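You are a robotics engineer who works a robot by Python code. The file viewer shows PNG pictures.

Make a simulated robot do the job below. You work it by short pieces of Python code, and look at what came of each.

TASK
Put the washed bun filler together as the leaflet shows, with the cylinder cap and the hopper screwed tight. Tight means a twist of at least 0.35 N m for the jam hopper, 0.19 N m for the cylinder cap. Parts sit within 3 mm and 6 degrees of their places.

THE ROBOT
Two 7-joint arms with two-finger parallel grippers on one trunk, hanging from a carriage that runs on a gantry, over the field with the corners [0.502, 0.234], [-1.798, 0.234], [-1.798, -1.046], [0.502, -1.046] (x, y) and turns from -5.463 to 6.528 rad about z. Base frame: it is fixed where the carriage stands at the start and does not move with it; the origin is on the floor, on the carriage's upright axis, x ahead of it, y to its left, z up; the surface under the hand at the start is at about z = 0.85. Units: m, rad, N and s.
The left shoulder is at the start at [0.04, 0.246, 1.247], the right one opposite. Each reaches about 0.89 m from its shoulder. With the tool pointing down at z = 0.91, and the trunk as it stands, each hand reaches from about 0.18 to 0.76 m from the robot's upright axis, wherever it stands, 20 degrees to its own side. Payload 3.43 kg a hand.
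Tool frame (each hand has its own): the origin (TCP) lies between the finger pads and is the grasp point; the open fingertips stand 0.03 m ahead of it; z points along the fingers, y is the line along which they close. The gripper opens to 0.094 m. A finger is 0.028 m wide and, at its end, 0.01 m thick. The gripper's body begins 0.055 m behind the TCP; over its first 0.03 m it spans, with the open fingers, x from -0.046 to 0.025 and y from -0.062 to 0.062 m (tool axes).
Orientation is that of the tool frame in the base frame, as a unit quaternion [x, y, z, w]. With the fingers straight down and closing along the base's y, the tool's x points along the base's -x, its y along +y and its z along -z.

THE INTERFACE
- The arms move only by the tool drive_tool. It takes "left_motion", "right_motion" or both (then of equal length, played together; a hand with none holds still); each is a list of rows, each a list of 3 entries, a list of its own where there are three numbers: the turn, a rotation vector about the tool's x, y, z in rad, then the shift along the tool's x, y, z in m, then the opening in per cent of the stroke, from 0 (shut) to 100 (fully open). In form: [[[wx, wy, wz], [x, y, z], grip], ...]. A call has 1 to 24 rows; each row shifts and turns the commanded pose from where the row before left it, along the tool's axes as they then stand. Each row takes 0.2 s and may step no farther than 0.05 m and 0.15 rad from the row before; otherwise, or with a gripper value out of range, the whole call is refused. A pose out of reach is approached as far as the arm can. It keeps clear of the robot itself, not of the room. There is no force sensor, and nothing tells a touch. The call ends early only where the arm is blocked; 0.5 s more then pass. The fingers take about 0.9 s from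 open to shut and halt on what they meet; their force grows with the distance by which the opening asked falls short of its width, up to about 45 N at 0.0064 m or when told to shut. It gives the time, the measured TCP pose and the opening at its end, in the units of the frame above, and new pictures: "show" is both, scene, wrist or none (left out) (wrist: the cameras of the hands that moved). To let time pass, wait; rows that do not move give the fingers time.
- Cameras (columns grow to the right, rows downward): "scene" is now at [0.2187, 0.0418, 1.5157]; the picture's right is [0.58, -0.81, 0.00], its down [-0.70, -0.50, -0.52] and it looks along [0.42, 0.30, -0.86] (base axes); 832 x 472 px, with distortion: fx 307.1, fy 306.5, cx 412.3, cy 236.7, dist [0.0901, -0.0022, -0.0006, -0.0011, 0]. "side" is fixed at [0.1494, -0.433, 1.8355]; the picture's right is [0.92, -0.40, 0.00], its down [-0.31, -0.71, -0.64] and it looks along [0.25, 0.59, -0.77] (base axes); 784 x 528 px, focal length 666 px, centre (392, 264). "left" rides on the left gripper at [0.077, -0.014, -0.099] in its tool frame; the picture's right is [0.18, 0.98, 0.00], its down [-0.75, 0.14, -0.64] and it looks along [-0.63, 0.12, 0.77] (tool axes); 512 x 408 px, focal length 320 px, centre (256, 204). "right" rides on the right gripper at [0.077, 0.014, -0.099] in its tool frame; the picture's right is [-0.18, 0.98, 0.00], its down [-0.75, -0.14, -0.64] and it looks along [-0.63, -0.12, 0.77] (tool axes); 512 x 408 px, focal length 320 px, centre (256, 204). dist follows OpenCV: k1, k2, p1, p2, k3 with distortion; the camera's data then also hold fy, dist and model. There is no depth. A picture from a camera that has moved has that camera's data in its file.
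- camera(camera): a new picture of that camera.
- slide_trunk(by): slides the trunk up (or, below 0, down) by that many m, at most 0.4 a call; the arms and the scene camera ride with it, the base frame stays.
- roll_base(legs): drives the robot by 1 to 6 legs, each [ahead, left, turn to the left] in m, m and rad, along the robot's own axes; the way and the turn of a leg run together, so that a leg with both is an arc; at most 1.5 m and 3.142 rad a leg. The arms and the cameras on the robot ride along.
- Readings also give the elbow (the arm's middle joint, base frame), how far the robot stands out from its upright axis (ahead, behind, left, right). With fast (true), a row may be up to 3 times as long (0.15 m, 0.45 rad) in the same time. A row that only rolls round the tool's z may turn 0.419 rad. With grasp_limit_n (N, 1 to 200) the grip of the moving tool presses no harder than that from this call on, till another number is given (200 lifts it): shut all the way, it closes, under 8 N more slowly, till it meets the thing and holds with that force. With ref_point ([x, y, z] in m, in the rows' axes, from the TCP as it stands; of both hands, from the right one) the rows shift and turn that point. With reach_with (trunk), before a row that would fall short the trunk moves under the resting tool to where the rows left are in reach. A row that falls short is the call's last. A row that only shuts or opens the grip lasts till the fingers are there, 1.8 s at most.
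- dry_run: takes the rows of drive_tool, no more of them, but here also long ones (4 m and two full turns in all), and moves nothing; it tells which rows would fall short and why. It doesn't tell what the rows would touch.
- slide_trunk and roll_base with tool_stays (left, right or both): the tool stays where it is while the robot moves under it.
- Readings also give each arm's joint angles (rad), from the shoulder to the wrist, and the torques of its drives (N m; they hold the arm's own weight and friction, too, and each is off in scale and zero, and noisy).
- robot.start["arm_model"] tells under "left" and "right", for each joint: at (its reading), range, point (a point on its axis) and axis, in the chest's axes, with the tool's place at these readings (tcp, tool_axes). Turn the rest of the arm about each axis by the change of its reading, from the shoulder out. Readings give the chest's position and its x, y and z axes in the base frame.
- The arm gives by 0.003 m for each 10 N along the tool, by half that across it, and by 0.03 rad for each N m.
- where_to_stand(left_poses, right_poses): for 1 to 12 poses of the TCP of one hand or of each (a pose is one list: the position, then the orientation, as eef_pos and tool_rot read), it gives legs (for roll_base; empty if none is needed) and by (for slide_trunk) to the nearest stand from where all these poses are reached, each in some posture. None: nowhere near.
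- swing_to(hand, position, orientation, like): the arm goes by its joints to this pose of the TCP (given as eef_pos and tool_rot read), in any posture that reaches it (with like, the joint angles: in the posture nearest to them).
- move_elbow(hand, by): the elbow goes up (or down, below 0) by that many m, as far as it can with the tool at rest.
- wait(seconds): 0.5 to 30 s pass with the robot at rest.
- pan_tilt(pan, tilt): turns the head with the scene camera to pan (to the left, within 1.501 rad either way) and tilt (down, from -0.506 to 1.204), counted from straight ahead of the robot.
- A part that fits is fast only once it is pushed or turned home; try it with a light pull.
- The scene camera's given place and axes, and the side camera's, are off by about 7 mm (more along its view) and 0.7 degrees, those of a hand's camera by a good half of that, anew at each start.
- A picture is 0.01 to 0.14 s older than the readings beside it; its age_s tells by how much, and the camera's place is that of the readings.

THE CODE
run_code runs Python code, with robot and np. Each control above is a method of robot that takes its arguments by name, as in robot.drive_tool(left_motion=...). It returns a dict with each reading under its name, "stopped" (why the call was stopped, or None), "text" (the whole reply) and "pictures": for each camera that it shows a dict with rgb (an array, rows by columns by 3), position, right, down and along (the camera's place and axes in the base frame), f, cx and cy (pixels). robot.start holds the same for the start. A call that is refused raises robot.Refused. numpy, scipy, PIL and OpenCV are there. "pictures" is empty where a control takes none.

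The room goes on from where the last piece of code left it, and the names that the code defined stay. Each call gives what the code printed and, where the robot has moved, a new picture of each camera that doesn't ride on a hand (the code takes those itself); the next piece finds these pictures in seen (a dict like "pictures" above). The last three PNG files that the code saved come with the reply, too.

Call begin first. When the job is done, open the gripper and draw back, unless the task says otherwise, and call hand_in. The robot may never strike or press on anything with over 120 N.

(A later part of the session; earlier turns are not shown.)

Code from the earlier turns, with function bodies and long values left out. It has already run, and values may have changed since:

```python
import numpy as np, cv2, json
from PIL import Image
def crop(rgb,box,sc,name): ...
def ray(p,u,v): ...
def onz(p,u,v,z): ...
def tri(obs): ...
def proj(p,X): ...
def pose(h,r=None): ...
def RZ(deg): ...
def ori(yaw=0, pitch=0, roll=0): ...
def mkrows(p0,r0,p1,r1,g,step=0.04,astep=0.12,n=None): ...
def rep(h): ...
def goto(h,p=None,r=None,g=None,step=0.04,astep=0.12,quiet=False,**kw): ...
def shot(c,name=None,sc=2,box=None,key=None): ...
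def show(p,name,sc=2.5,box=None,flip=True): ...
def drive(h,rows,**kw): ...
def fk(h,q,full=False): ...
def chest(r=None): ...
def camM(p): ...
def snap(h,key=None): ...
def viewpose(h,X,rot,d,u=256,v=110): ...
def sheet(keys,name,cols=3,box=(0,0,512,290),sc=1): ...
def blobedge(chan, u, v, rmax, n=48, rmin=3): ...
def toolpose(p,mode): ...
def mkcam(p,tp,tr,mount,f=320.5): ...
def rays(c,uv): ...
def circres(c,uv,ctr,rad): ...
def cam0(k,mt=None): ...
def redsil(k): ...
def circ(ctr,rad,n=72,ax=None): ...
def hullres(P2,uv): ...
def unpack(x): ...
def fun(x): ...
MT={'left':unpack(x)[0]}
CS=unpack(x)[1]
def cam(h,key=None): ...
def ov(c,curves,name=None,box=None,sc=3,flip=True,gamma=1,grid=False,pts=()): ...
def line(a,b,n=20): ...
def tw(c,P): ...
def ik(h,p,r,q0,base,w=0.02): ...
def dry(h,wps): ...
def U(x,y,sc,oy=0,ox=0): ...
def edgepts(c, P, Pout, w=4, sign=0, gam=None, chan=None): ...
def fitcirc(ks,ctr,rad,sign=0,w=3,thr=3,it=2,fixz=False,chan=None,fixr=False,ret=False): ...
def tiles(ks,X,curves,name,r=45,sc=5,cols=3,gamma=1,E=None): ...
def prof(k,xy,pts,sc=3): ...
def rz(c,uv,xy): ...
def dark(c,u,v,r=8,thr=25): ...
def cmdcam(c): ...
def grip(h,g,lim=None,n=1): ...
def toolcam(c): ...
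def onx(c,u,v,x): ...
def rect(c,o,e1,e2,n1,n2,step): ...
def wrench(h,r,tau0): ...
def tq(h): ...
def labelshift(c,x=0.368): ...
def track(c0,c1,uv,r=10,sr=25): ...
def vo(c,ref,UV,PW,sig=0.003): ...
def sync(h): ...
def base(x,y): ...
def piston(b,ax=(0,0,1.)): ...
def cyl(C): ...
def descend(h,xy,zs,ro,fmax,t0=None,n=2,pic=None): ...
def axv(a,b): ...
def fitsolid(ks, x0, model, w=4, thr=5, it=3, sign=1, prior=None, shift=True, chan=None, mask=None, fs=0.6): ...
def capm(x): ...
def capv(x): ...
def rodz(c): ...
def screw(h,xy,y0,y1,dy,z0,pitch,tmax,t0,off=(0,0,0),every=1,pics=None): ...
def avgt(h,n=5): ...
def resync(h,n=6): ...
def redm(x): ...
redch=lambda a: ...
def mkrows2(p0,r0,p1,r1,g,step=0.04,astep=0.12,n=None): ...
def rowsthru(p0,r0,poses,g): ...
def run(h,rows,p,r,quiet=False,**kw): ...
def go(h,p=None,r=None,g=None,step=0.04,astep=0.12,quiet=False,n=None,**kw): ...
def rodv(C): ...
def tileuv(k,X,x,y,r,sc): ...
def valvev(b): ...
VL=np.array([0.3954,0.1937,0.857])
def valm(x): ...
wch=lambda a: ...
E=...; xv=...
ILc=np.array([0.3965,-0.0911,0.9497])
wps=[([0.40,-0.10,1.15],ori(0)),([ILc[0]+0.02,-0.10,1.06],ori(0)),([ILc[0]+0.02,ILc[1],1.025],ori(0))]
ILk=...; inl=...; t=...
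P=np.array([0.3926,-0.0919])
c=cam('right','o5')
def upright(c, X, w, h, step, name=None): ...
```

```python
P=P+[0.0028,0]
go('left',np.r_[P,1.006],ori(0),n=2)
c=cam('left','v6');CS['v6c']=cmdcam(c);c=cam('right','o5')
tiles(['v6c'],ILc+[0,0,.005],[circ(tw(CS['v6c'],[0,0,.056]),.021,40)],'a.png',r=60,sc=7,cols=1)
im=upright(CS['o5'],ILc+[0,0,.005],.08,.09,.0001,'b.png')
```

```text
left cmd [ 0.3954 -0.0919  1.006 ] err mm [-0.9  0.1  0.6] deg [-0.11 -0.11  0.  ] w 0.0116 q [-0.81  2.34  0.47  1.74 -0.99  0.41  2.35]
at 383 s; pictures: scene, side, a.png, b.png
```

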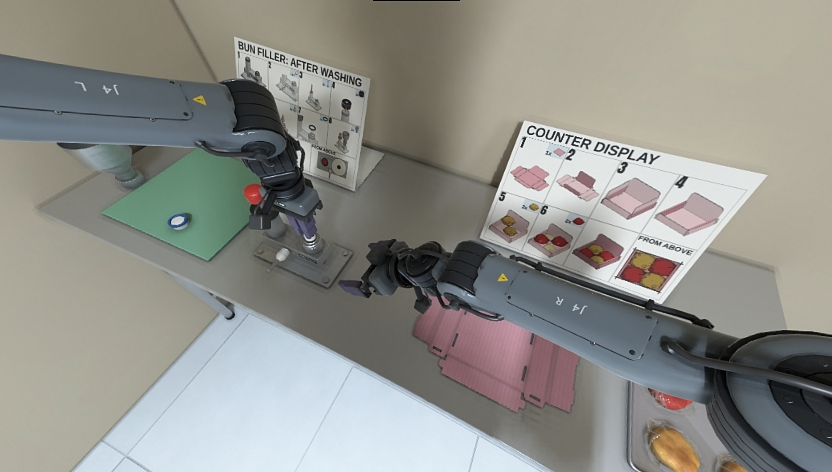

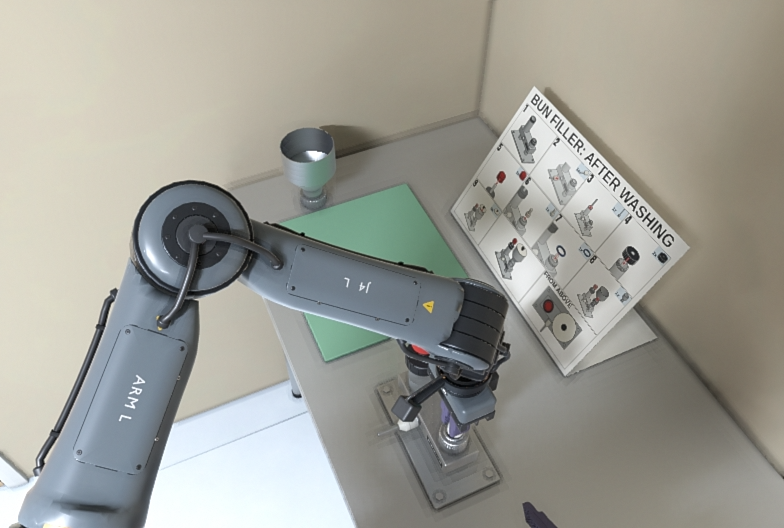

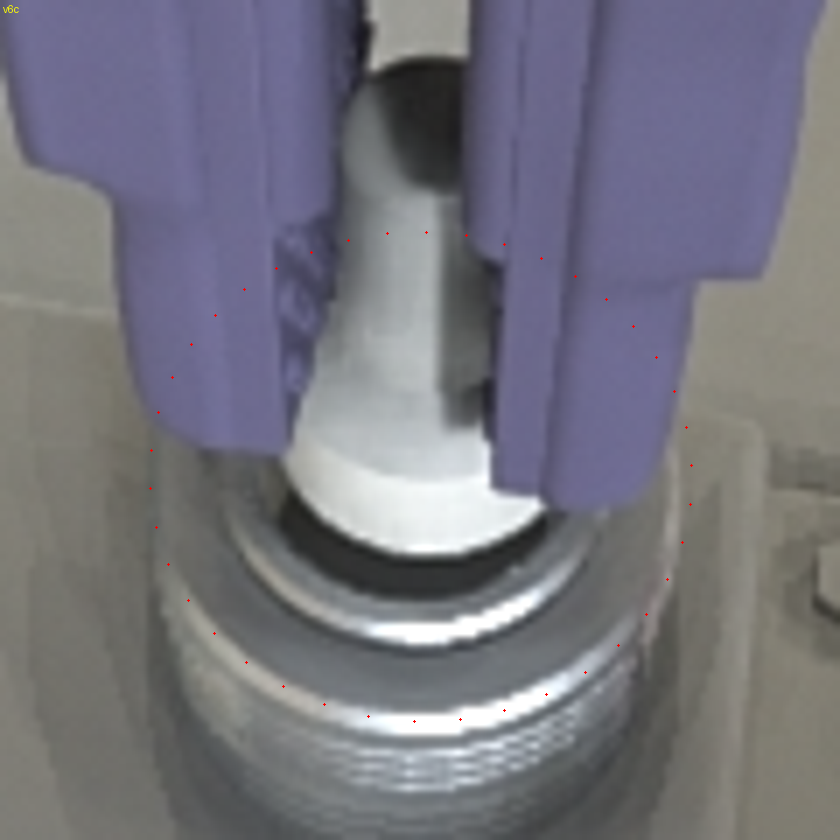

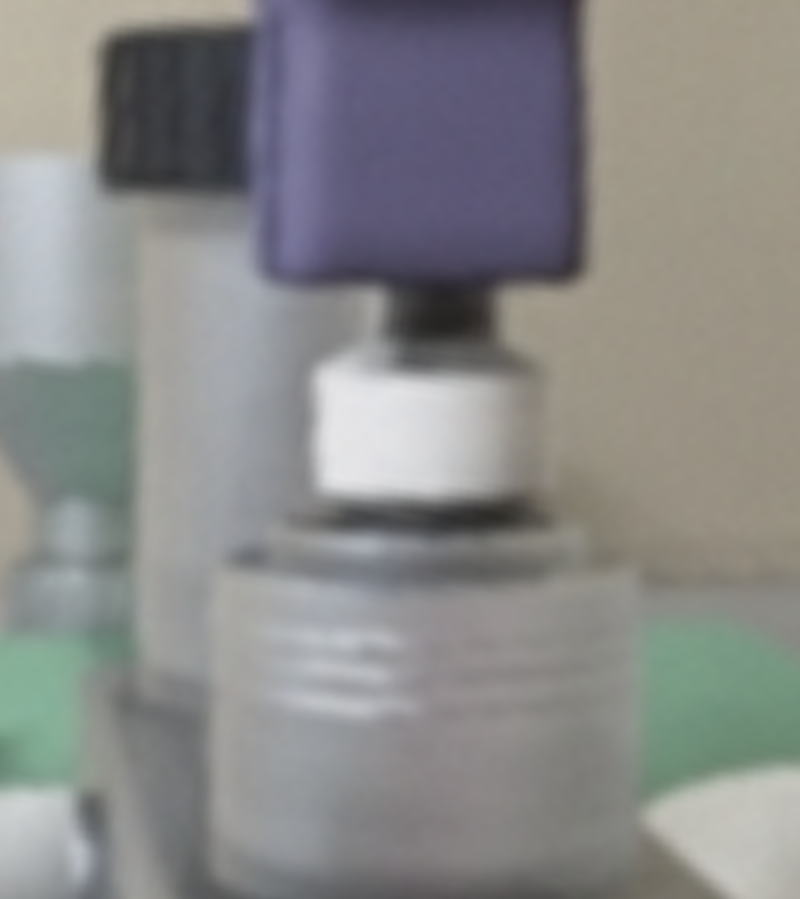

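```python
P=P+[-0.0001,0.0003];t0_=tq('left')
z=descend('left',P,[1.003,1.000,0.997,0.994,0.991,0.988,0.986,0.984,0.9825],ori(0),4,t0_)
c=cam('left','v7');CS['v7c']=cmdcam(c);c=cam('right','o6')
tiles(['v7c'],ILc+[0,0,.005],[],'a.png',r=60,sc=7,cols=1)
im=upright(CS['o6'],ILc+[0,0,.005],.08,.09,.0001,'b.png')
```

```text
z 1.0030 err [-0.2 -0.4  0.7] rot [-0.11 -0.11  0.  ] F [-2.2 -1.  -0.3] M [ 0.17 -0.55  0.09] t7 0.09 w 0.0116 
z 1.0000 err [-1.1  1.1  0.1] rot [-0.11  0.    0.  ] F [-1.6 -1.1  0.5] M [ 0.18 -0.48 -0.07] t7 -0.07 w 0.0116 
z 0.9970 err [-0.7  0.5  0.3] rot [0.   0.11 0.  ] F [ 0.7 -0.4  0.1] M [ 0.03 -0.35  0.01] t7 0.01 w 0.0116 
z 0.9940 err [-1.3  0.8  0.1] rot [0.   0.11 0.  ] F [ 1.3 -1.   0.7] M [ 0.05 -0.28 -0.05] t7 -0.05 w 0.0116 
z 0.9910 err [-0.3 -0.   1.2] rot [0.11 0.11 0.  ] F [ 1.7 -0.8 -0.4] M [-0.12 -0.28 -0.02] t7 -0.02 w 0.0116 
z 0.9880 err [-0.7  0.3  1.4] rot [0.11 0.23 0.  ] F [ 1.7 -1.  -0.4] M [-0.04 -0.29  0.06] t7 0.06 w 0.0116 
z 0.9860 err [-1.2  0.5  1. ] rot [ 0.11 -0.    0.  ] F [-1.2 -1.9 -0.4] M [ 0.08 -0.7   0.02] t7 0.02 w 0.0116 
z 0.9840 err [-1.2  0.7  2.3] rot [0.   0.11 0.  ] F [ 0.2  0.2 -2.9] M [-0.16 -0.69 -0.02] t7 -0.02 w 0.0116 
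z 0.9825 err [-0.3  0.7  4.2] rot [0.11 0.11 0.  ] F [ 1.5 -1.4 -6.7] M [ 0.   -0.45 -0.01] t7 -0.01 w 0.0116
at 389 s; pictures: scene, side, a.png, b.png
```

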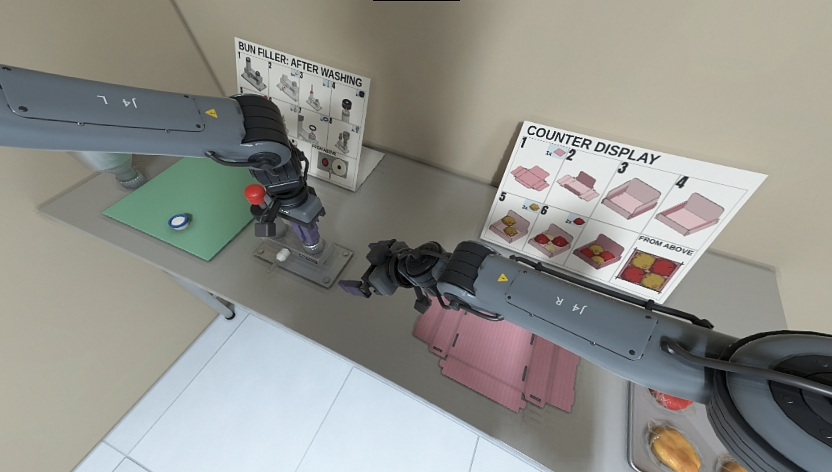

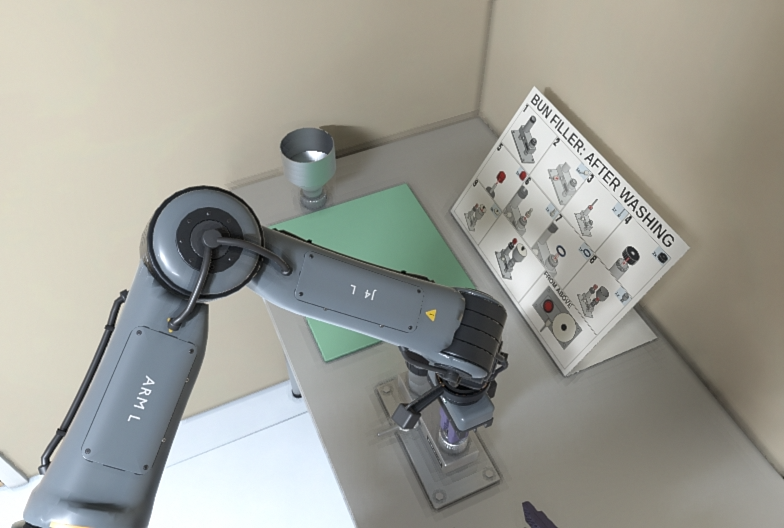

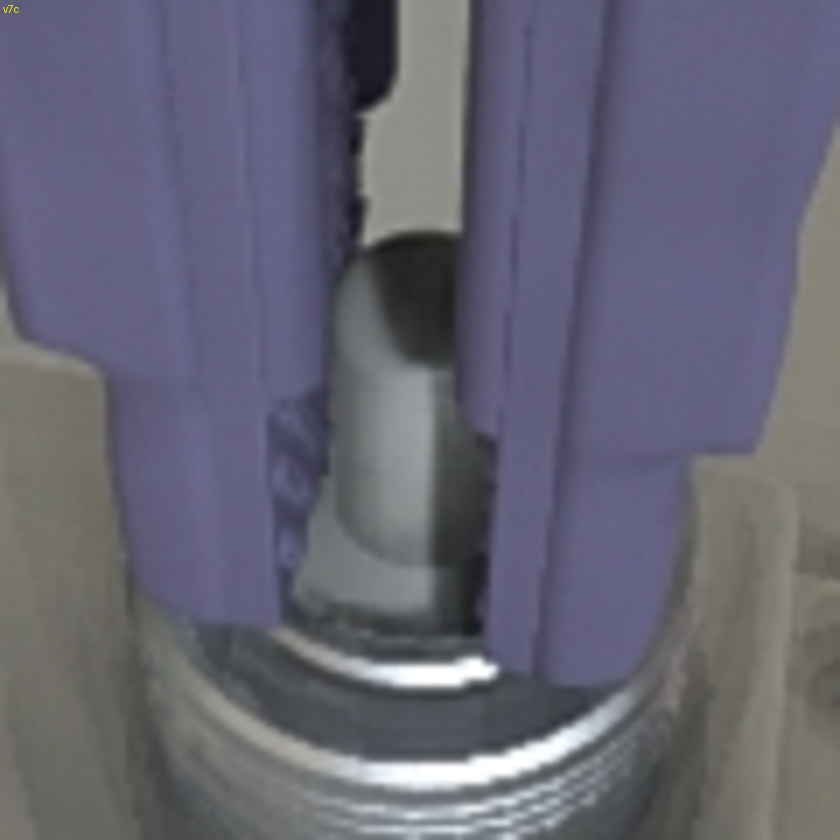

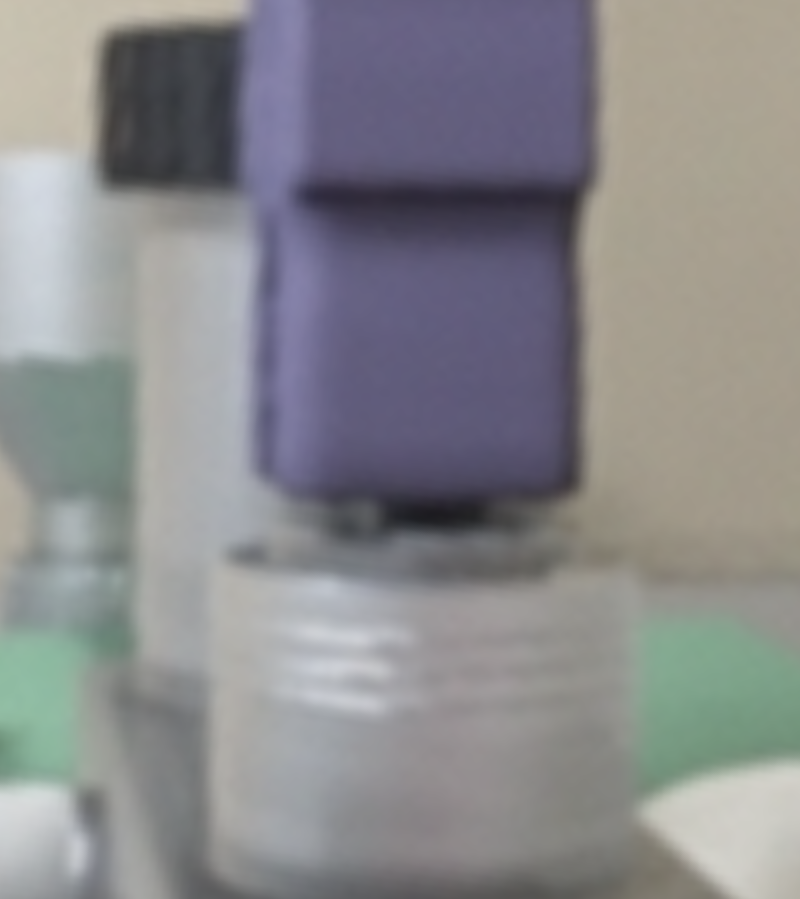

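```python
z=descend('left',P,[0.980,0.9785],ori(0),20,t0_)
go('left',np.r_[P,0.9853],ori(0),n=2)
grip('left',30,n=2)
go('left',np.r_[P,1.03],ori(0),step=0.015)
c=cam('left','v8');CS['v8c']=cmdcam(c);c=cam('right','o7')
tiles(['v8c'],ILc+[0,0,.005],[],'a.png',r=50,sc=8,cols=1)
im=upright(CS['o7'],ILc+[0,0,.005],.08,.09,.0001,'b.png')
go('right',[0.37,-0.36,1.05],ori(85,50))
go('left',[0.38,-0.10,1.15],ori(0))
```

```text
z 0.9800 err [-0.4  1.   6.6] rot [0.11 0.23 0.  ] F [  5.   -1.7 -12.9] M [ 0.31 -0.51  0.06] t7 0.06 w 0.0116 
z 0.9785 err [0.5 1.  8.8] rot [-0.11  0.34  0.  ] F [  7.6  -0.8 -18.2] M [ 0.04 -0.51 -0.  ] t7 0.00 w 0.0116 
left cmd [ 0.3953 -0.0916  0.9853] err mm [0.5 0.9 2.2] deg [ 0.11 -0.    0.  ] w 0.0116 q [-0.86  2.34  0.47  1.73 -0.96  0.38  2.36]
grip left 0.0285 tq [18.44, 7.61, 6.62, -4.09, -0.08, 0.0, -0.02]
left cmd [ 0.3953 -0.0916  1.03  ] err mm [-0.7 -0.8  0.8] deg [ 0.11 -0.    0.  ] w 0.0285 q [-0.76  2.35  0.47  1.74 -1.03  0.45  2.34]
right cmd [ 0.37 -0.36  1.05] err mm [-0.4 -1.2  1.3] deg [-0.1  -0.17 -0.  ] w 0.0937 q [ 1.88  0.31 -2.05  1.8  -0.25  0.15  1.71]
left cmd [ 0.38 -0.1   1.15] err mm [-0.1  0.3  1.6] deg [ 0.11 -0.    0.  ] w 0.0285 q [-0.5   2.4   0.48  1.74 -1.23  0.65  2.27]
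at 395 s; pictures: scene, side, a.png, b.png
```

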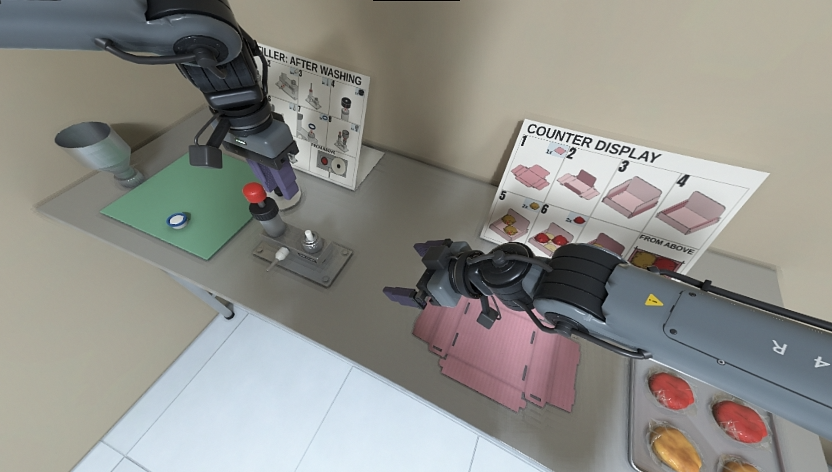

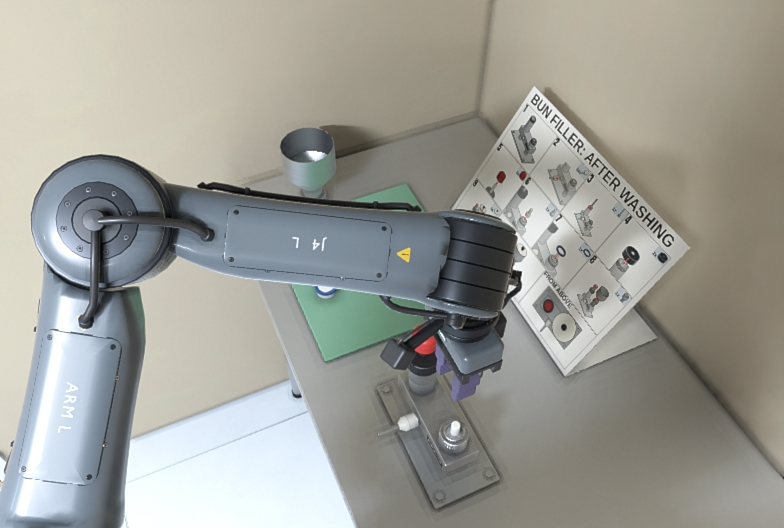

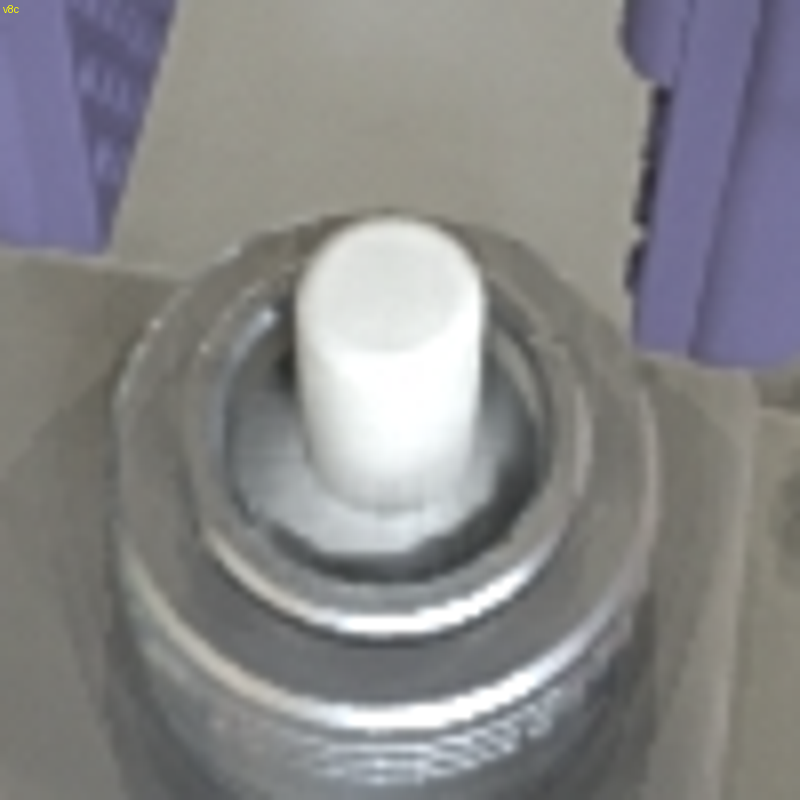

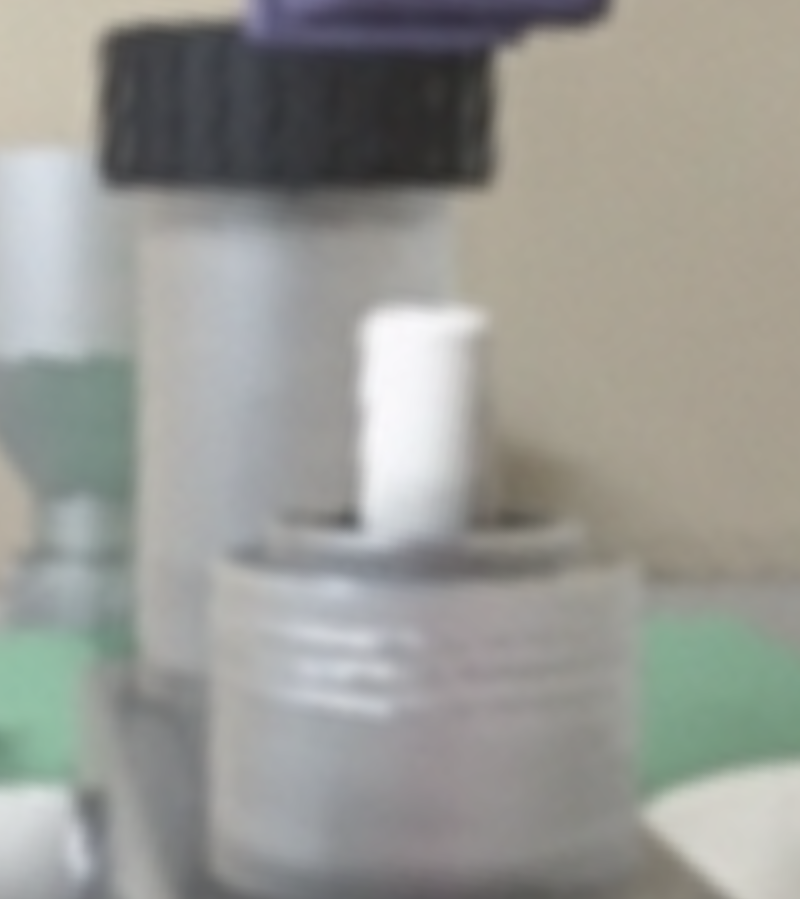

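```python
go('right',[0.33,-0.70,1.17],ori(30,15))
go('left',[0.37,-0.02,1.15],ori(0))
base(-0.13,-0.20)
RG=np.array([0.337,0.2889,0.868])
go('left',[RG[0],RG[1],1.02],ori(-90),g=65)
go('left',[RG[0],RG[1],0.935],ori(-90))
c=cam('left','g1');CS['g1c']=cmdcam(c)
go('left',[RG[0],RG[1],0.935],ori(0))
c=cam('left','g2');CS['g2c']=cmdcam(c)
def ringm(x): return np.vstack([circ(x[:3],x[3],60),circ(x[:3]+[0,0,x[4]],x[3],60)])
bch=lambda a:np.clip(a[...,1]-a[...,2],-40,10)
xg,E=fitsolid(['g1','g2','p1','p2','c11','c16','c1','n1'],[*RG,0.0205,0.005],ringm,chan=bch,thr=4,w=5)
xg2,E=fitsolid(['g1c','g2c'],xg,ringm,chan=bch,thr=4,w=5,shift=False,prior=lambda y:(y[4:]-xg[4:])*1e4)
tiles(['g1c','g2c'],xg2[:3],[ringm(xg2)[::2]],'a.png',r=55,sc=6.5,cols=2,E=E)
```

```text
right cmd [ 0.33 -0.7   1.17] err mm [-0.9 -1.   2.5] deg [ 0.45 -0.23 -0.01] w 0.0937 q [ 2.53  0.84 -2.12  2.18 -1.18  0.43  2.37]
left cmd [ 0.37 -0.02  1.15] err mm [-0.2  0.4 -0.2] deg [-0.23  0.    0.  ] w 0.0285 q [-0.44  2.33  0.32  1.64 -1.26  0.65  2.05]
base [-0.1284, -0.2046, 1.2477] [1.0, -0.0049, 0.0] left [0.3399 0.2666 1.1508] elbow [0.0411, 0.2809, 1.4521]
left cmd [0.337  0.2889 1.02  ] err mm [ 0.5 -1.2 -0.8] deg [-0.   -0.16  0.  ] w 0.0608 q [-0.59  2.34  0.08  1.72 -0.83  0.52  0.64]
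left cmd [0.337  0.2889 0.935 ] err mm [-0.  -0.6  0.7] deg [-0.08 -0.08  0.32] w 0.0608 q [-0.82  2.31  0.13  1.67 -0.71  0.4   0.67]
left cmd [0.337  0.2889 0.935 ] err mm [-1.  -0.4 -0.8] deg [ 0.11 -0.11  0.34] w 0.0608 q [-0.91  2.14  0.41  1.64 -0.97  0.3   2.11]
solid [0.3373 0.2885 0.8676 0.021  0.0051] shifts [-0.2 -0.5  0.5 -1.6  0.1  0.8  0.2  0.5 -0.4 -2.3  1.1 -3.2  0.8 -0.3 -0.2 -3.4] med res 0.13
solid [0.3374 0.2889 0.8675 0.0209 0.0051] shifts [-0. -0. -0.  0.] med res 0.29
at 409 s; pictures: scene, side, a.png
```

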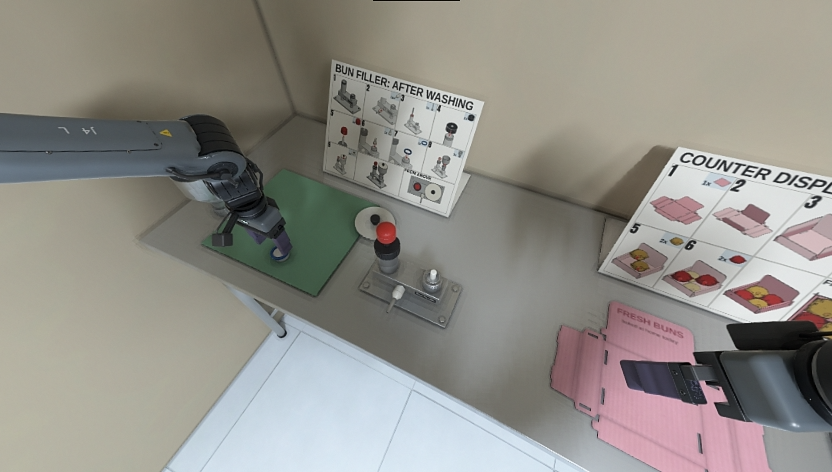

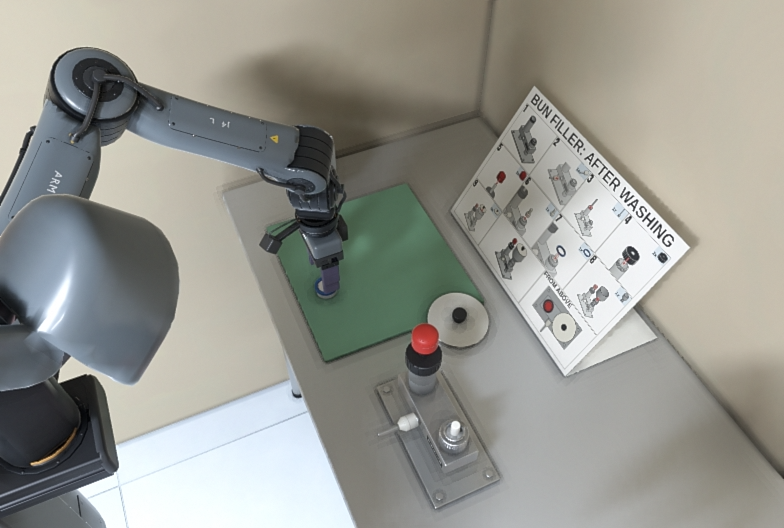

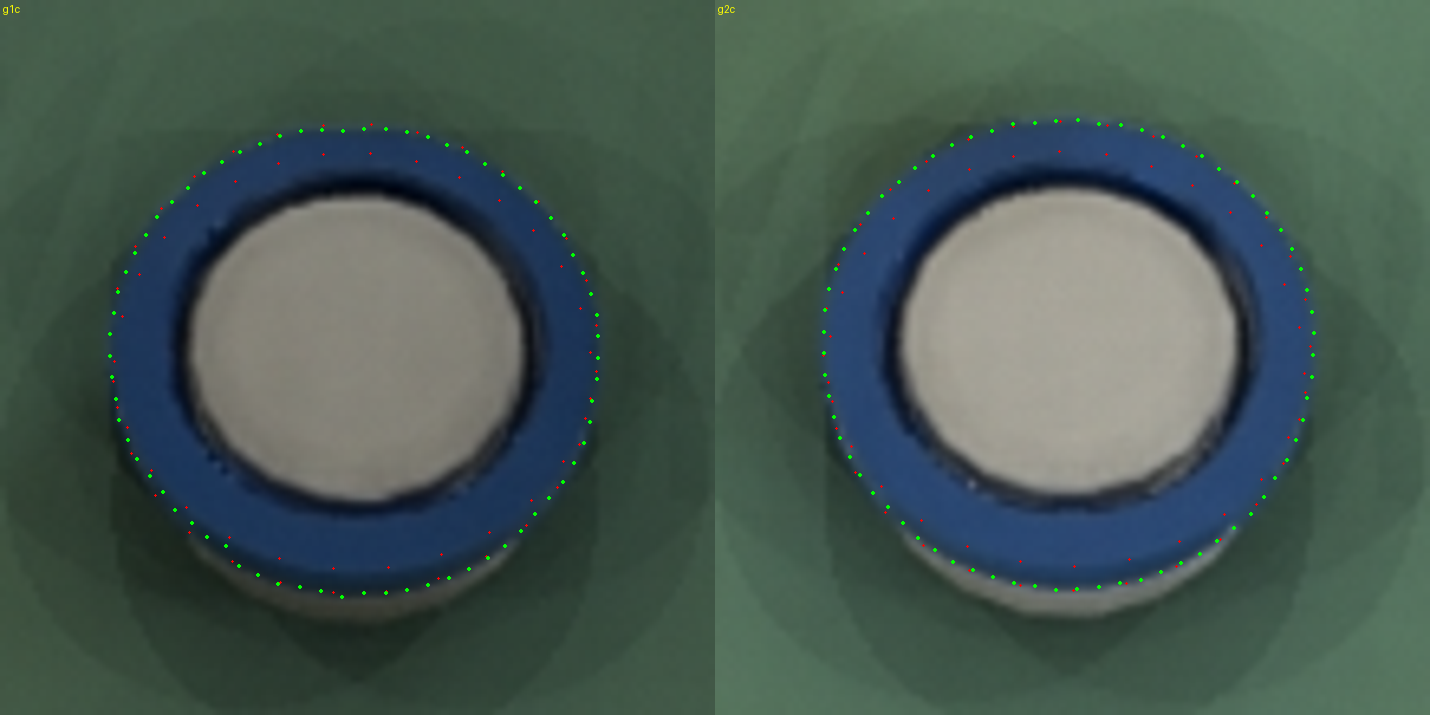

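```python
go('left',[xg2[0],xg2[1],0.91],ori(0),g=55,step=0.013)
go('left',[xg2[0],xg2[1],0.8975],ori(0),step=0.005)
cam('left','g3')
grip('left',0,5);grip('left',0,10,2)
cam('left','g4');t0_=tq('left')
descend('left',xg2,[0.901,0.906,0.915,0.935],ori(0),99,t0_)
cam('left','g5')
for k in ['g3','g4','g5']:
    CS[k+'t']=mkcam(CS[k],np.array([0,0,1.0]),ori(),MT['left'])
    xh,E=fitsolid([k+'t'],np.r_[0,0,1-0.03,xg2[3:]],ringm,chan=bch,thr=4,shift=False,prior=lambda y:np.r_[(y[3:]-xg2[3:])*1e4,(y[2]-.97)*(1e2 if k=='g3' else 1e4)],mask=lambda k,e:np.abs(e[:,0]-252)<(60 if k=='g3t' else 36))
tiles(['g3t','g4t','g5t'],xh[:3],[ringm(xh)[::2]],'a.png',r=70,sc=3.6,cols=3)
```

```text
left cmd [0.3373 0.2889 0.91  ] err mm [-1.4 -0.7 -0.2] deg [-0.23  0.    0.57] w 0.0516 q [-0.98  2.14  0.42  1.61 -0.91  0.28  2.12]
left cmd [0.3373 0.2889 0.8975] err mm [-0.8 -0.4  0. ] deg [-0.23  0.    0.57] w 0.0516 q [-1.02  2.15  0.42  1.6  -0.88  0.27  2.12]
grip left 0.0412 tq [16.85, 8.5, 6.39, -3.16, 0.03, 0.01, -0.05]
grip left 0.041 tq [16.6, 9.3, 6.34, -3.37, -0.02, -0.04, -0.05]
z 0.9010 err [-0.9 -1.7 -0.6] rot [-0.34 -0.11  0.  ] F [-0.3  0.9  0.6] M [-0.22  0.01  0.  ] t7 0.00 w 0.041 
z 0.9060 err [-0.  -0.9  0. ] rot [-0.34 -0.11  0.  ] F [0.2 0.5 0.9] M [-0.19  0.1   0.06] t7 0.06 w 0.041 
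z 0.9150 err [ 0.  -0.8 -0.4] rot [-0.34 -0.11 -0.11] F [ 0.5 -0.  -0.2] M [-0.03  0.18 -0.03] t7 -0.03 w 0.041 
z 0.9350 err [-0.5 -1.5 -0.4] rot [-0.34 -0.11  0.  ] F [ 2.2 -0.3 -0.4] M [0.03 0.43 0.03] t7 0.03 w 0.041 
solid [-0.      0.0002  0.9705  0.0209  0.0051] shifts [ 0. -0.] med res 0.13
solid [ 0.0006 -0.      0.97    0.021   0.0051] shifts [0. 0.] med res 0.08
solid [0.0004 0.     0.97   0.0209 0.0051] shifts [0. 0.] med res 0.06
at 419 s; pictures: scene, side, a.png
```

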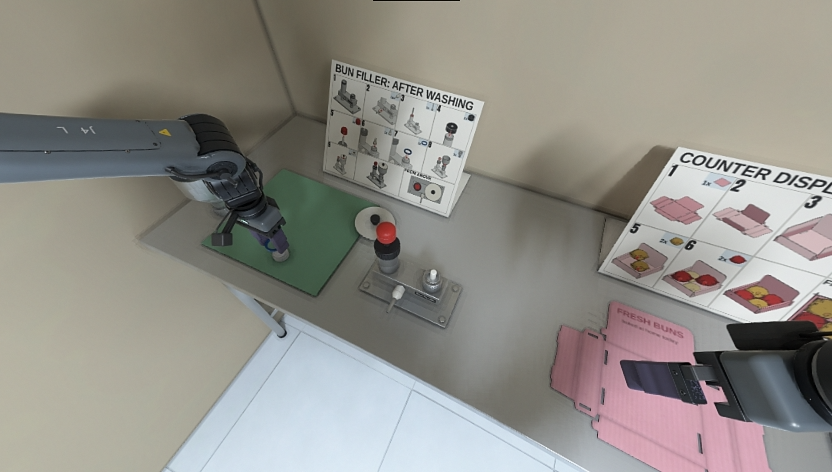

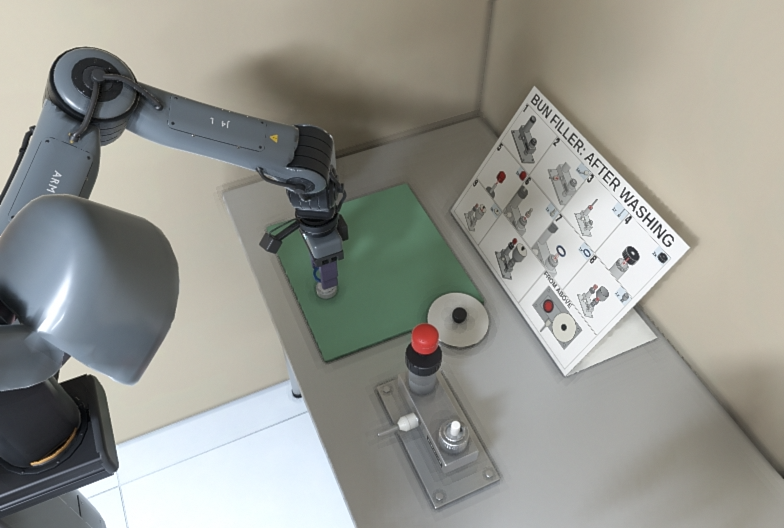

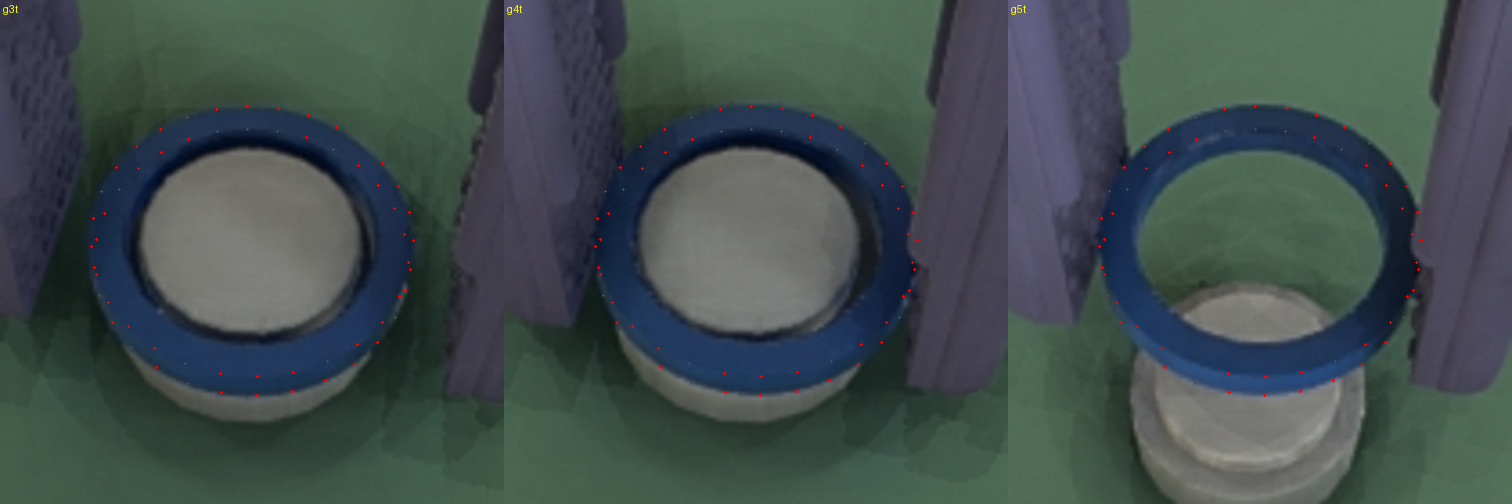

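```python
go('left',[0.34,0.27,1.05],ori(0));go('left',[0.35,0.20,1.15],ori(0))
base(-0.10,-0.49)
wps=[([0.39,-0.095,1.15],ori(0)),([ILc[0],-0.092,1.05],ori(0)),([ILc[0],ILc[1],1.012],ori(0))]
wr=[([0.36,-0.45,1.10],ori(70,45)),([0.37,-0.30,1.02],ori(85,50)),([0.375,-0.25,0.975],ori(85,50))]
t=dry('left',wps)+dry('right',wr);print(t)
if t.count('every row')==2:
    for Pp,ro in wps:go('left',Pp,ro)
    for Pp,ro in wr:go('right',Pp,ro)
    c=cam('left','g6');CS['g6c']=cmdcam(c);cam('right','o8')
    ILc=np.array([0.3965,-0.0911,0.951])
    def inl(C): return [circ(C,.0150,30),circ(C-[0,0,.004],.021,40),circ(C+[0,0,.0205],.005,14)]
    tiles(['g6c'],ILc+[0,0,.005],inl(ILc),'a.png',r=70,sc=6,cols=1)
    im=upright(CS['o8'],ILc+[0,0,.005],.08,.09,.0001,'b.png')
```

```text
left cmd [0.34 0.27 1.05] err mm [ 0.5 -0.8  0.7] deg [-0.34 -0.11  0.  ] w 0.041 q [-0.65  2.18  0.42  1.69 -1.19  0.44  2.1 ]
left cmd [0.35 0.2  1.15] err mm [-0.5  1.7 -0.7] deg [-0.23 -0.11  0.  ] w 0.041 q [-0.51  2.36  0.48  1.72 -1.26  0.63  2.22]
base [-0.1003, -0.4884, 1.2477] [1.0, -0.0067, 0.0] left [ 0.3787 -0.0847  1.1495] elbow [0.0867, -0.0148, 1.4525]
every row is in reachevery row is in reach
left cmd [ 0.39  -0.095  1.15 ] err mm [-0.2  0.2  1.2] deg [-0.34 -0.11 -0.11] w 0.041 q [-0.55  2.4   0.51  1.7  -1.25  0.65  2.24]
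left cmd [ 0.3965 -0.092   1.05  ] err mm [-0.6  1.5  1.5] deg [-0.34 -0.11 -0.11] w 0.041 q [-0.73  2.34  0.49  1.73 -1.09  0.48  2.32]
left cmd [ 0.3965 -0.0911  1.012 ] err mm [-1.6  1.5  0.4] deg [-0.34 -0.11 -0.11] w 0.041 q [-0.81  2.33  0.49  1.74 -1.02  0.41  2.33]
right cmd [ 0.36 -0.45  1.1 ] err mm [-0.7  0.2  0.5] deg [-0.06 -0.28  0.05] w 0.0937 q [ 2.05  0.55 -2.01  2.08 -0.47  0.01  1.94]
right cmd [ 0.37 -0.3   1.02] err mm [-0.   2.9 -0.2] deg [ 0.08 -0.06  0.14] w 0.0937 q [ 1.77  0.14 -2.01  1.64 -0.26  0.1   1.7 ]
right cmd [ 0.375 -0.25   0.975] err mm [ 0.7  3.9 -0.9] deg [ 0.08 -0.06  0.14] w 0.0937 q [ 1.67 -0.03 -2.04  1.44 -0.23  0.11  1.69]
at 430 s; pictures: scene, side, a.png, b.png
```

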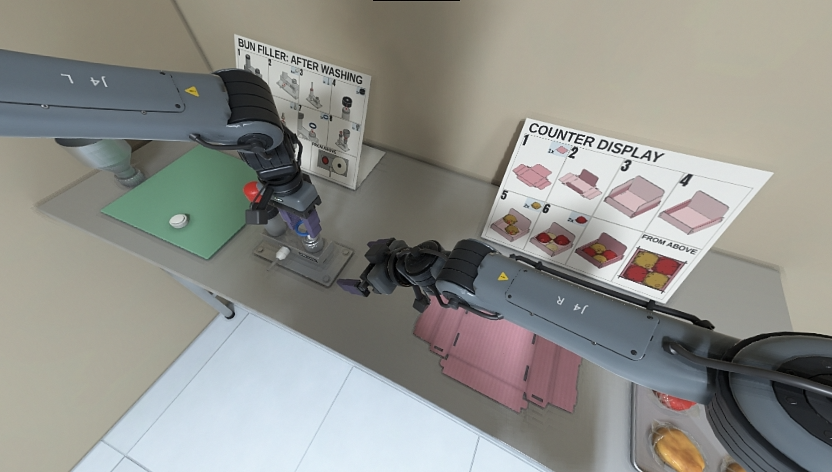

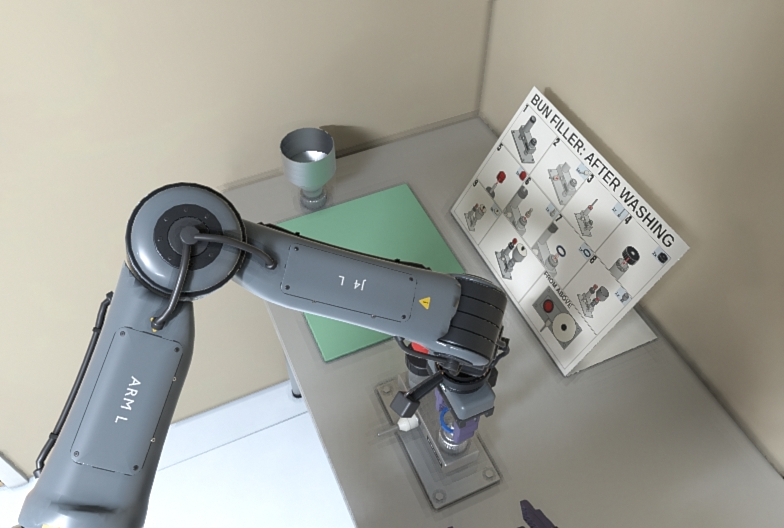

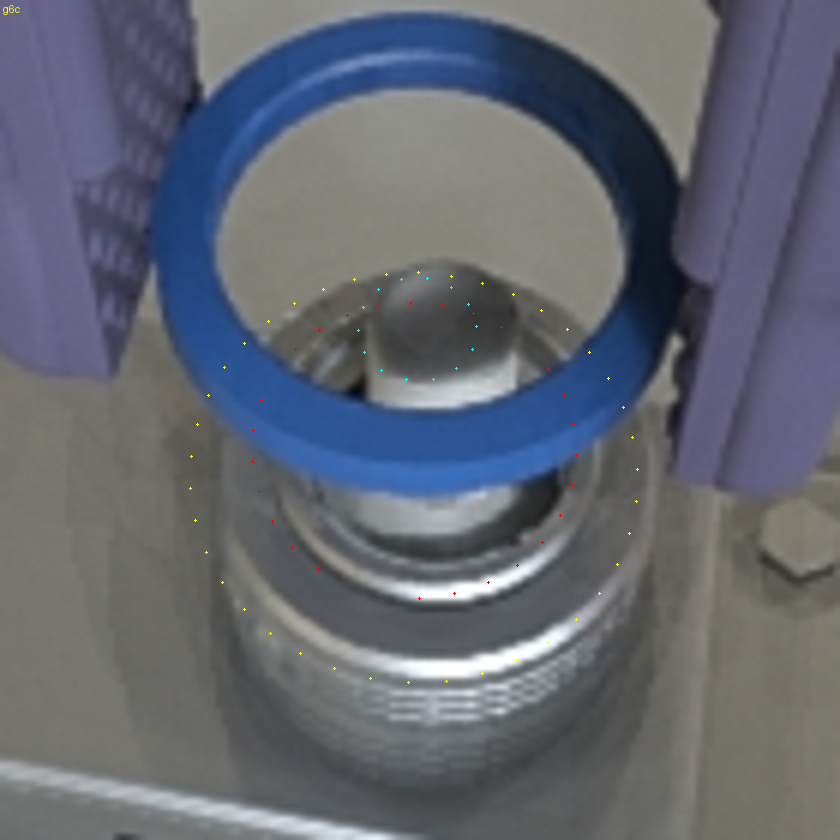

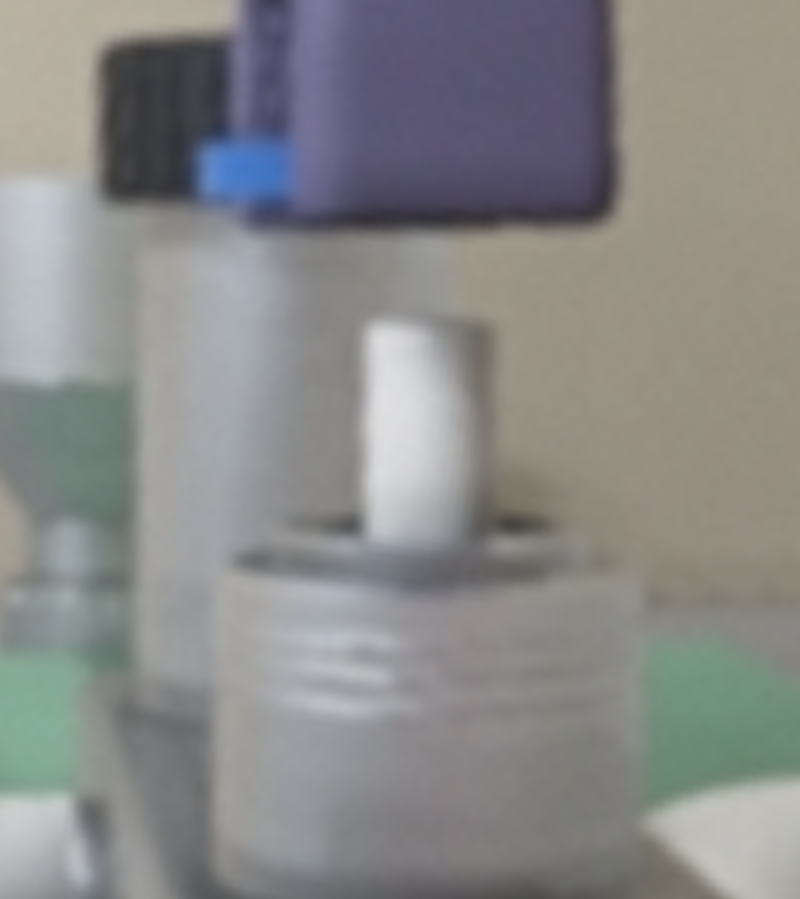

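```python
P=np.array([0.3965+0.0019,-0.0911-0.0025])
go('left',np.r_[P,1.008],ori(0),n=2)
go('left',np.r_[P,0.985],ori(0),step=0.008)
c=cam('left','g7');CS['g7c']=cc=cmdcam(c);cam('right','o9')
Ck=tw(cc,[-0.0002,0,0]);Ck[2]=0.9505
tiles(['g7c'],ILc+[0,0,.005],[circ(Ck-[0,0,.004],.0212,60),circ(Ck-[0,0,.02],.0212,60)],'a.png',r=70,sc=6,cols=1)
im=upright(CS['o9'],ILc+[0,0,.005],.08,.09,.0001,'b.png')
```

```text
left cmd [ 0.3984 -0.0936  1.008 ] err mm [-0.7  2.   0.5] deg [-0.34 -0.11 -0.11] w 0.041 q [-0.81  2.34  0.49  1.73 -1.02  0.42  2.34]
left cmd [ 0.3984 -0.0936  0.985 ] err mm [0.6 1.9 0.8] deg [-0.34 -0.11 -0.11] w 0.041 q [-0.86  2.34  0.49  1.72 -0.98  0.39  2.35]
at 432 s; pictures: scene, side, a.png, b.png
```

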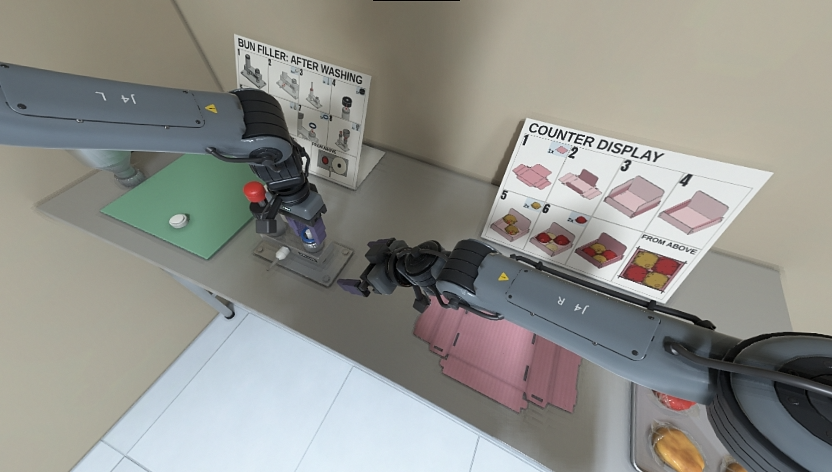

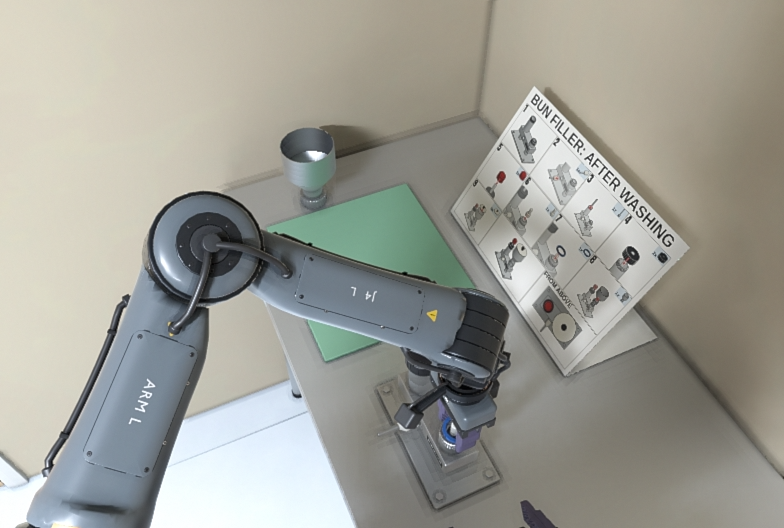

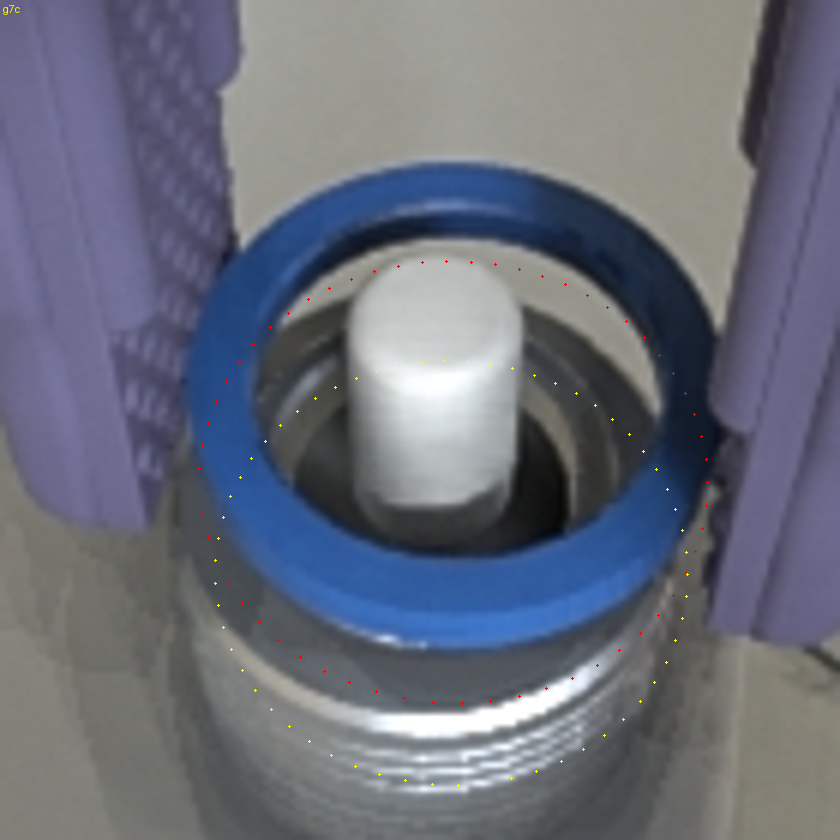

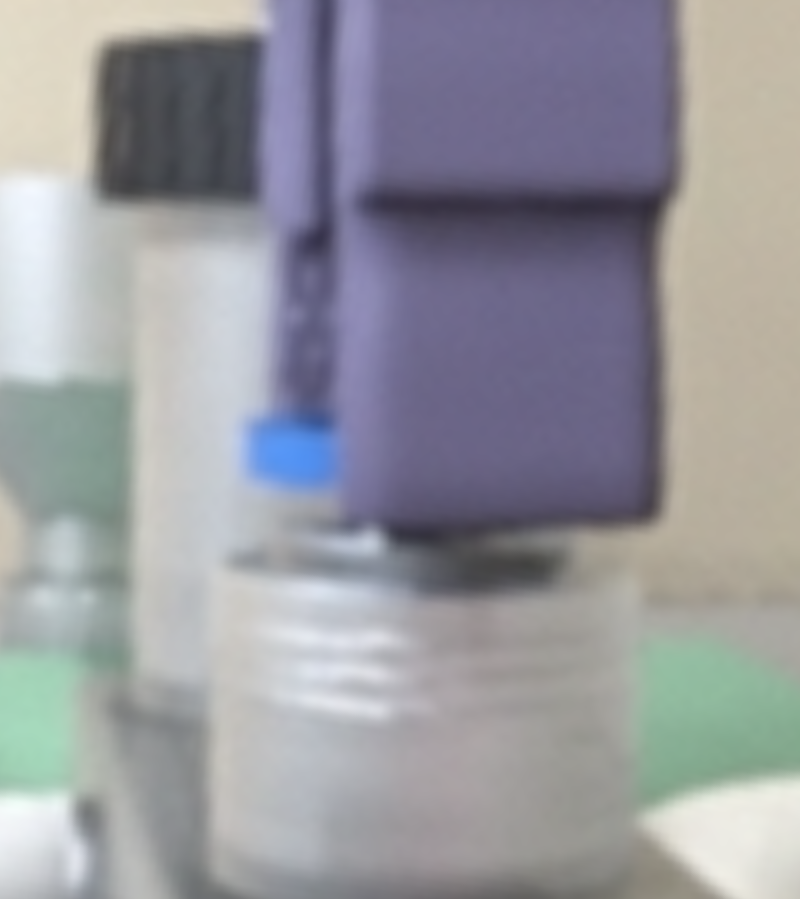

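```python
P=P+[-0.0022,0.0018]
go('left',np.r_[P,0.995],ori(0),n=2)
go('left',np.r_[P,0.984],ori(0),n=3)
def ringcheck():
    c=cam('left','g7');CS['g7c']=cc=cmdcam(c);cam('right','o9')
    Ck=tw(cc,[-0.0002,0,0]);Ck[2]=0.9505
    tiles(['g7c'],ILc+[0,0,.005],[circ(Ck-[0,0,.004],.0212,60),circ(Ck-[0,0,.02],.0212,60)],'a.png',r=70,sc=6,cols=1)
    im=upright(CS['o9'],ILc+[0,0,.005],.08,.09,.0001,'b.png')
ringcheck()
```

```text
left cmd [ 0.3962 -0.0918  0.995 ] err mm [0.5 0.8 0.9] deg [-0.34 -0.11 -0.11] w 0.041 q [-0.84  2.33  0.49  1.73 -1.    0.4   2.34]
left cmd [ 0.3962 -0.0918  0.984 ] err mm [-0.7  1.4  0.7] deg [-0.34 -0.11 -0.11] w 0.041 q [-0.86  2.33  0.49  1.73 -0.98  0.39  2.35]
at 434 s; pictures: scene, side, a.png, b.png
```

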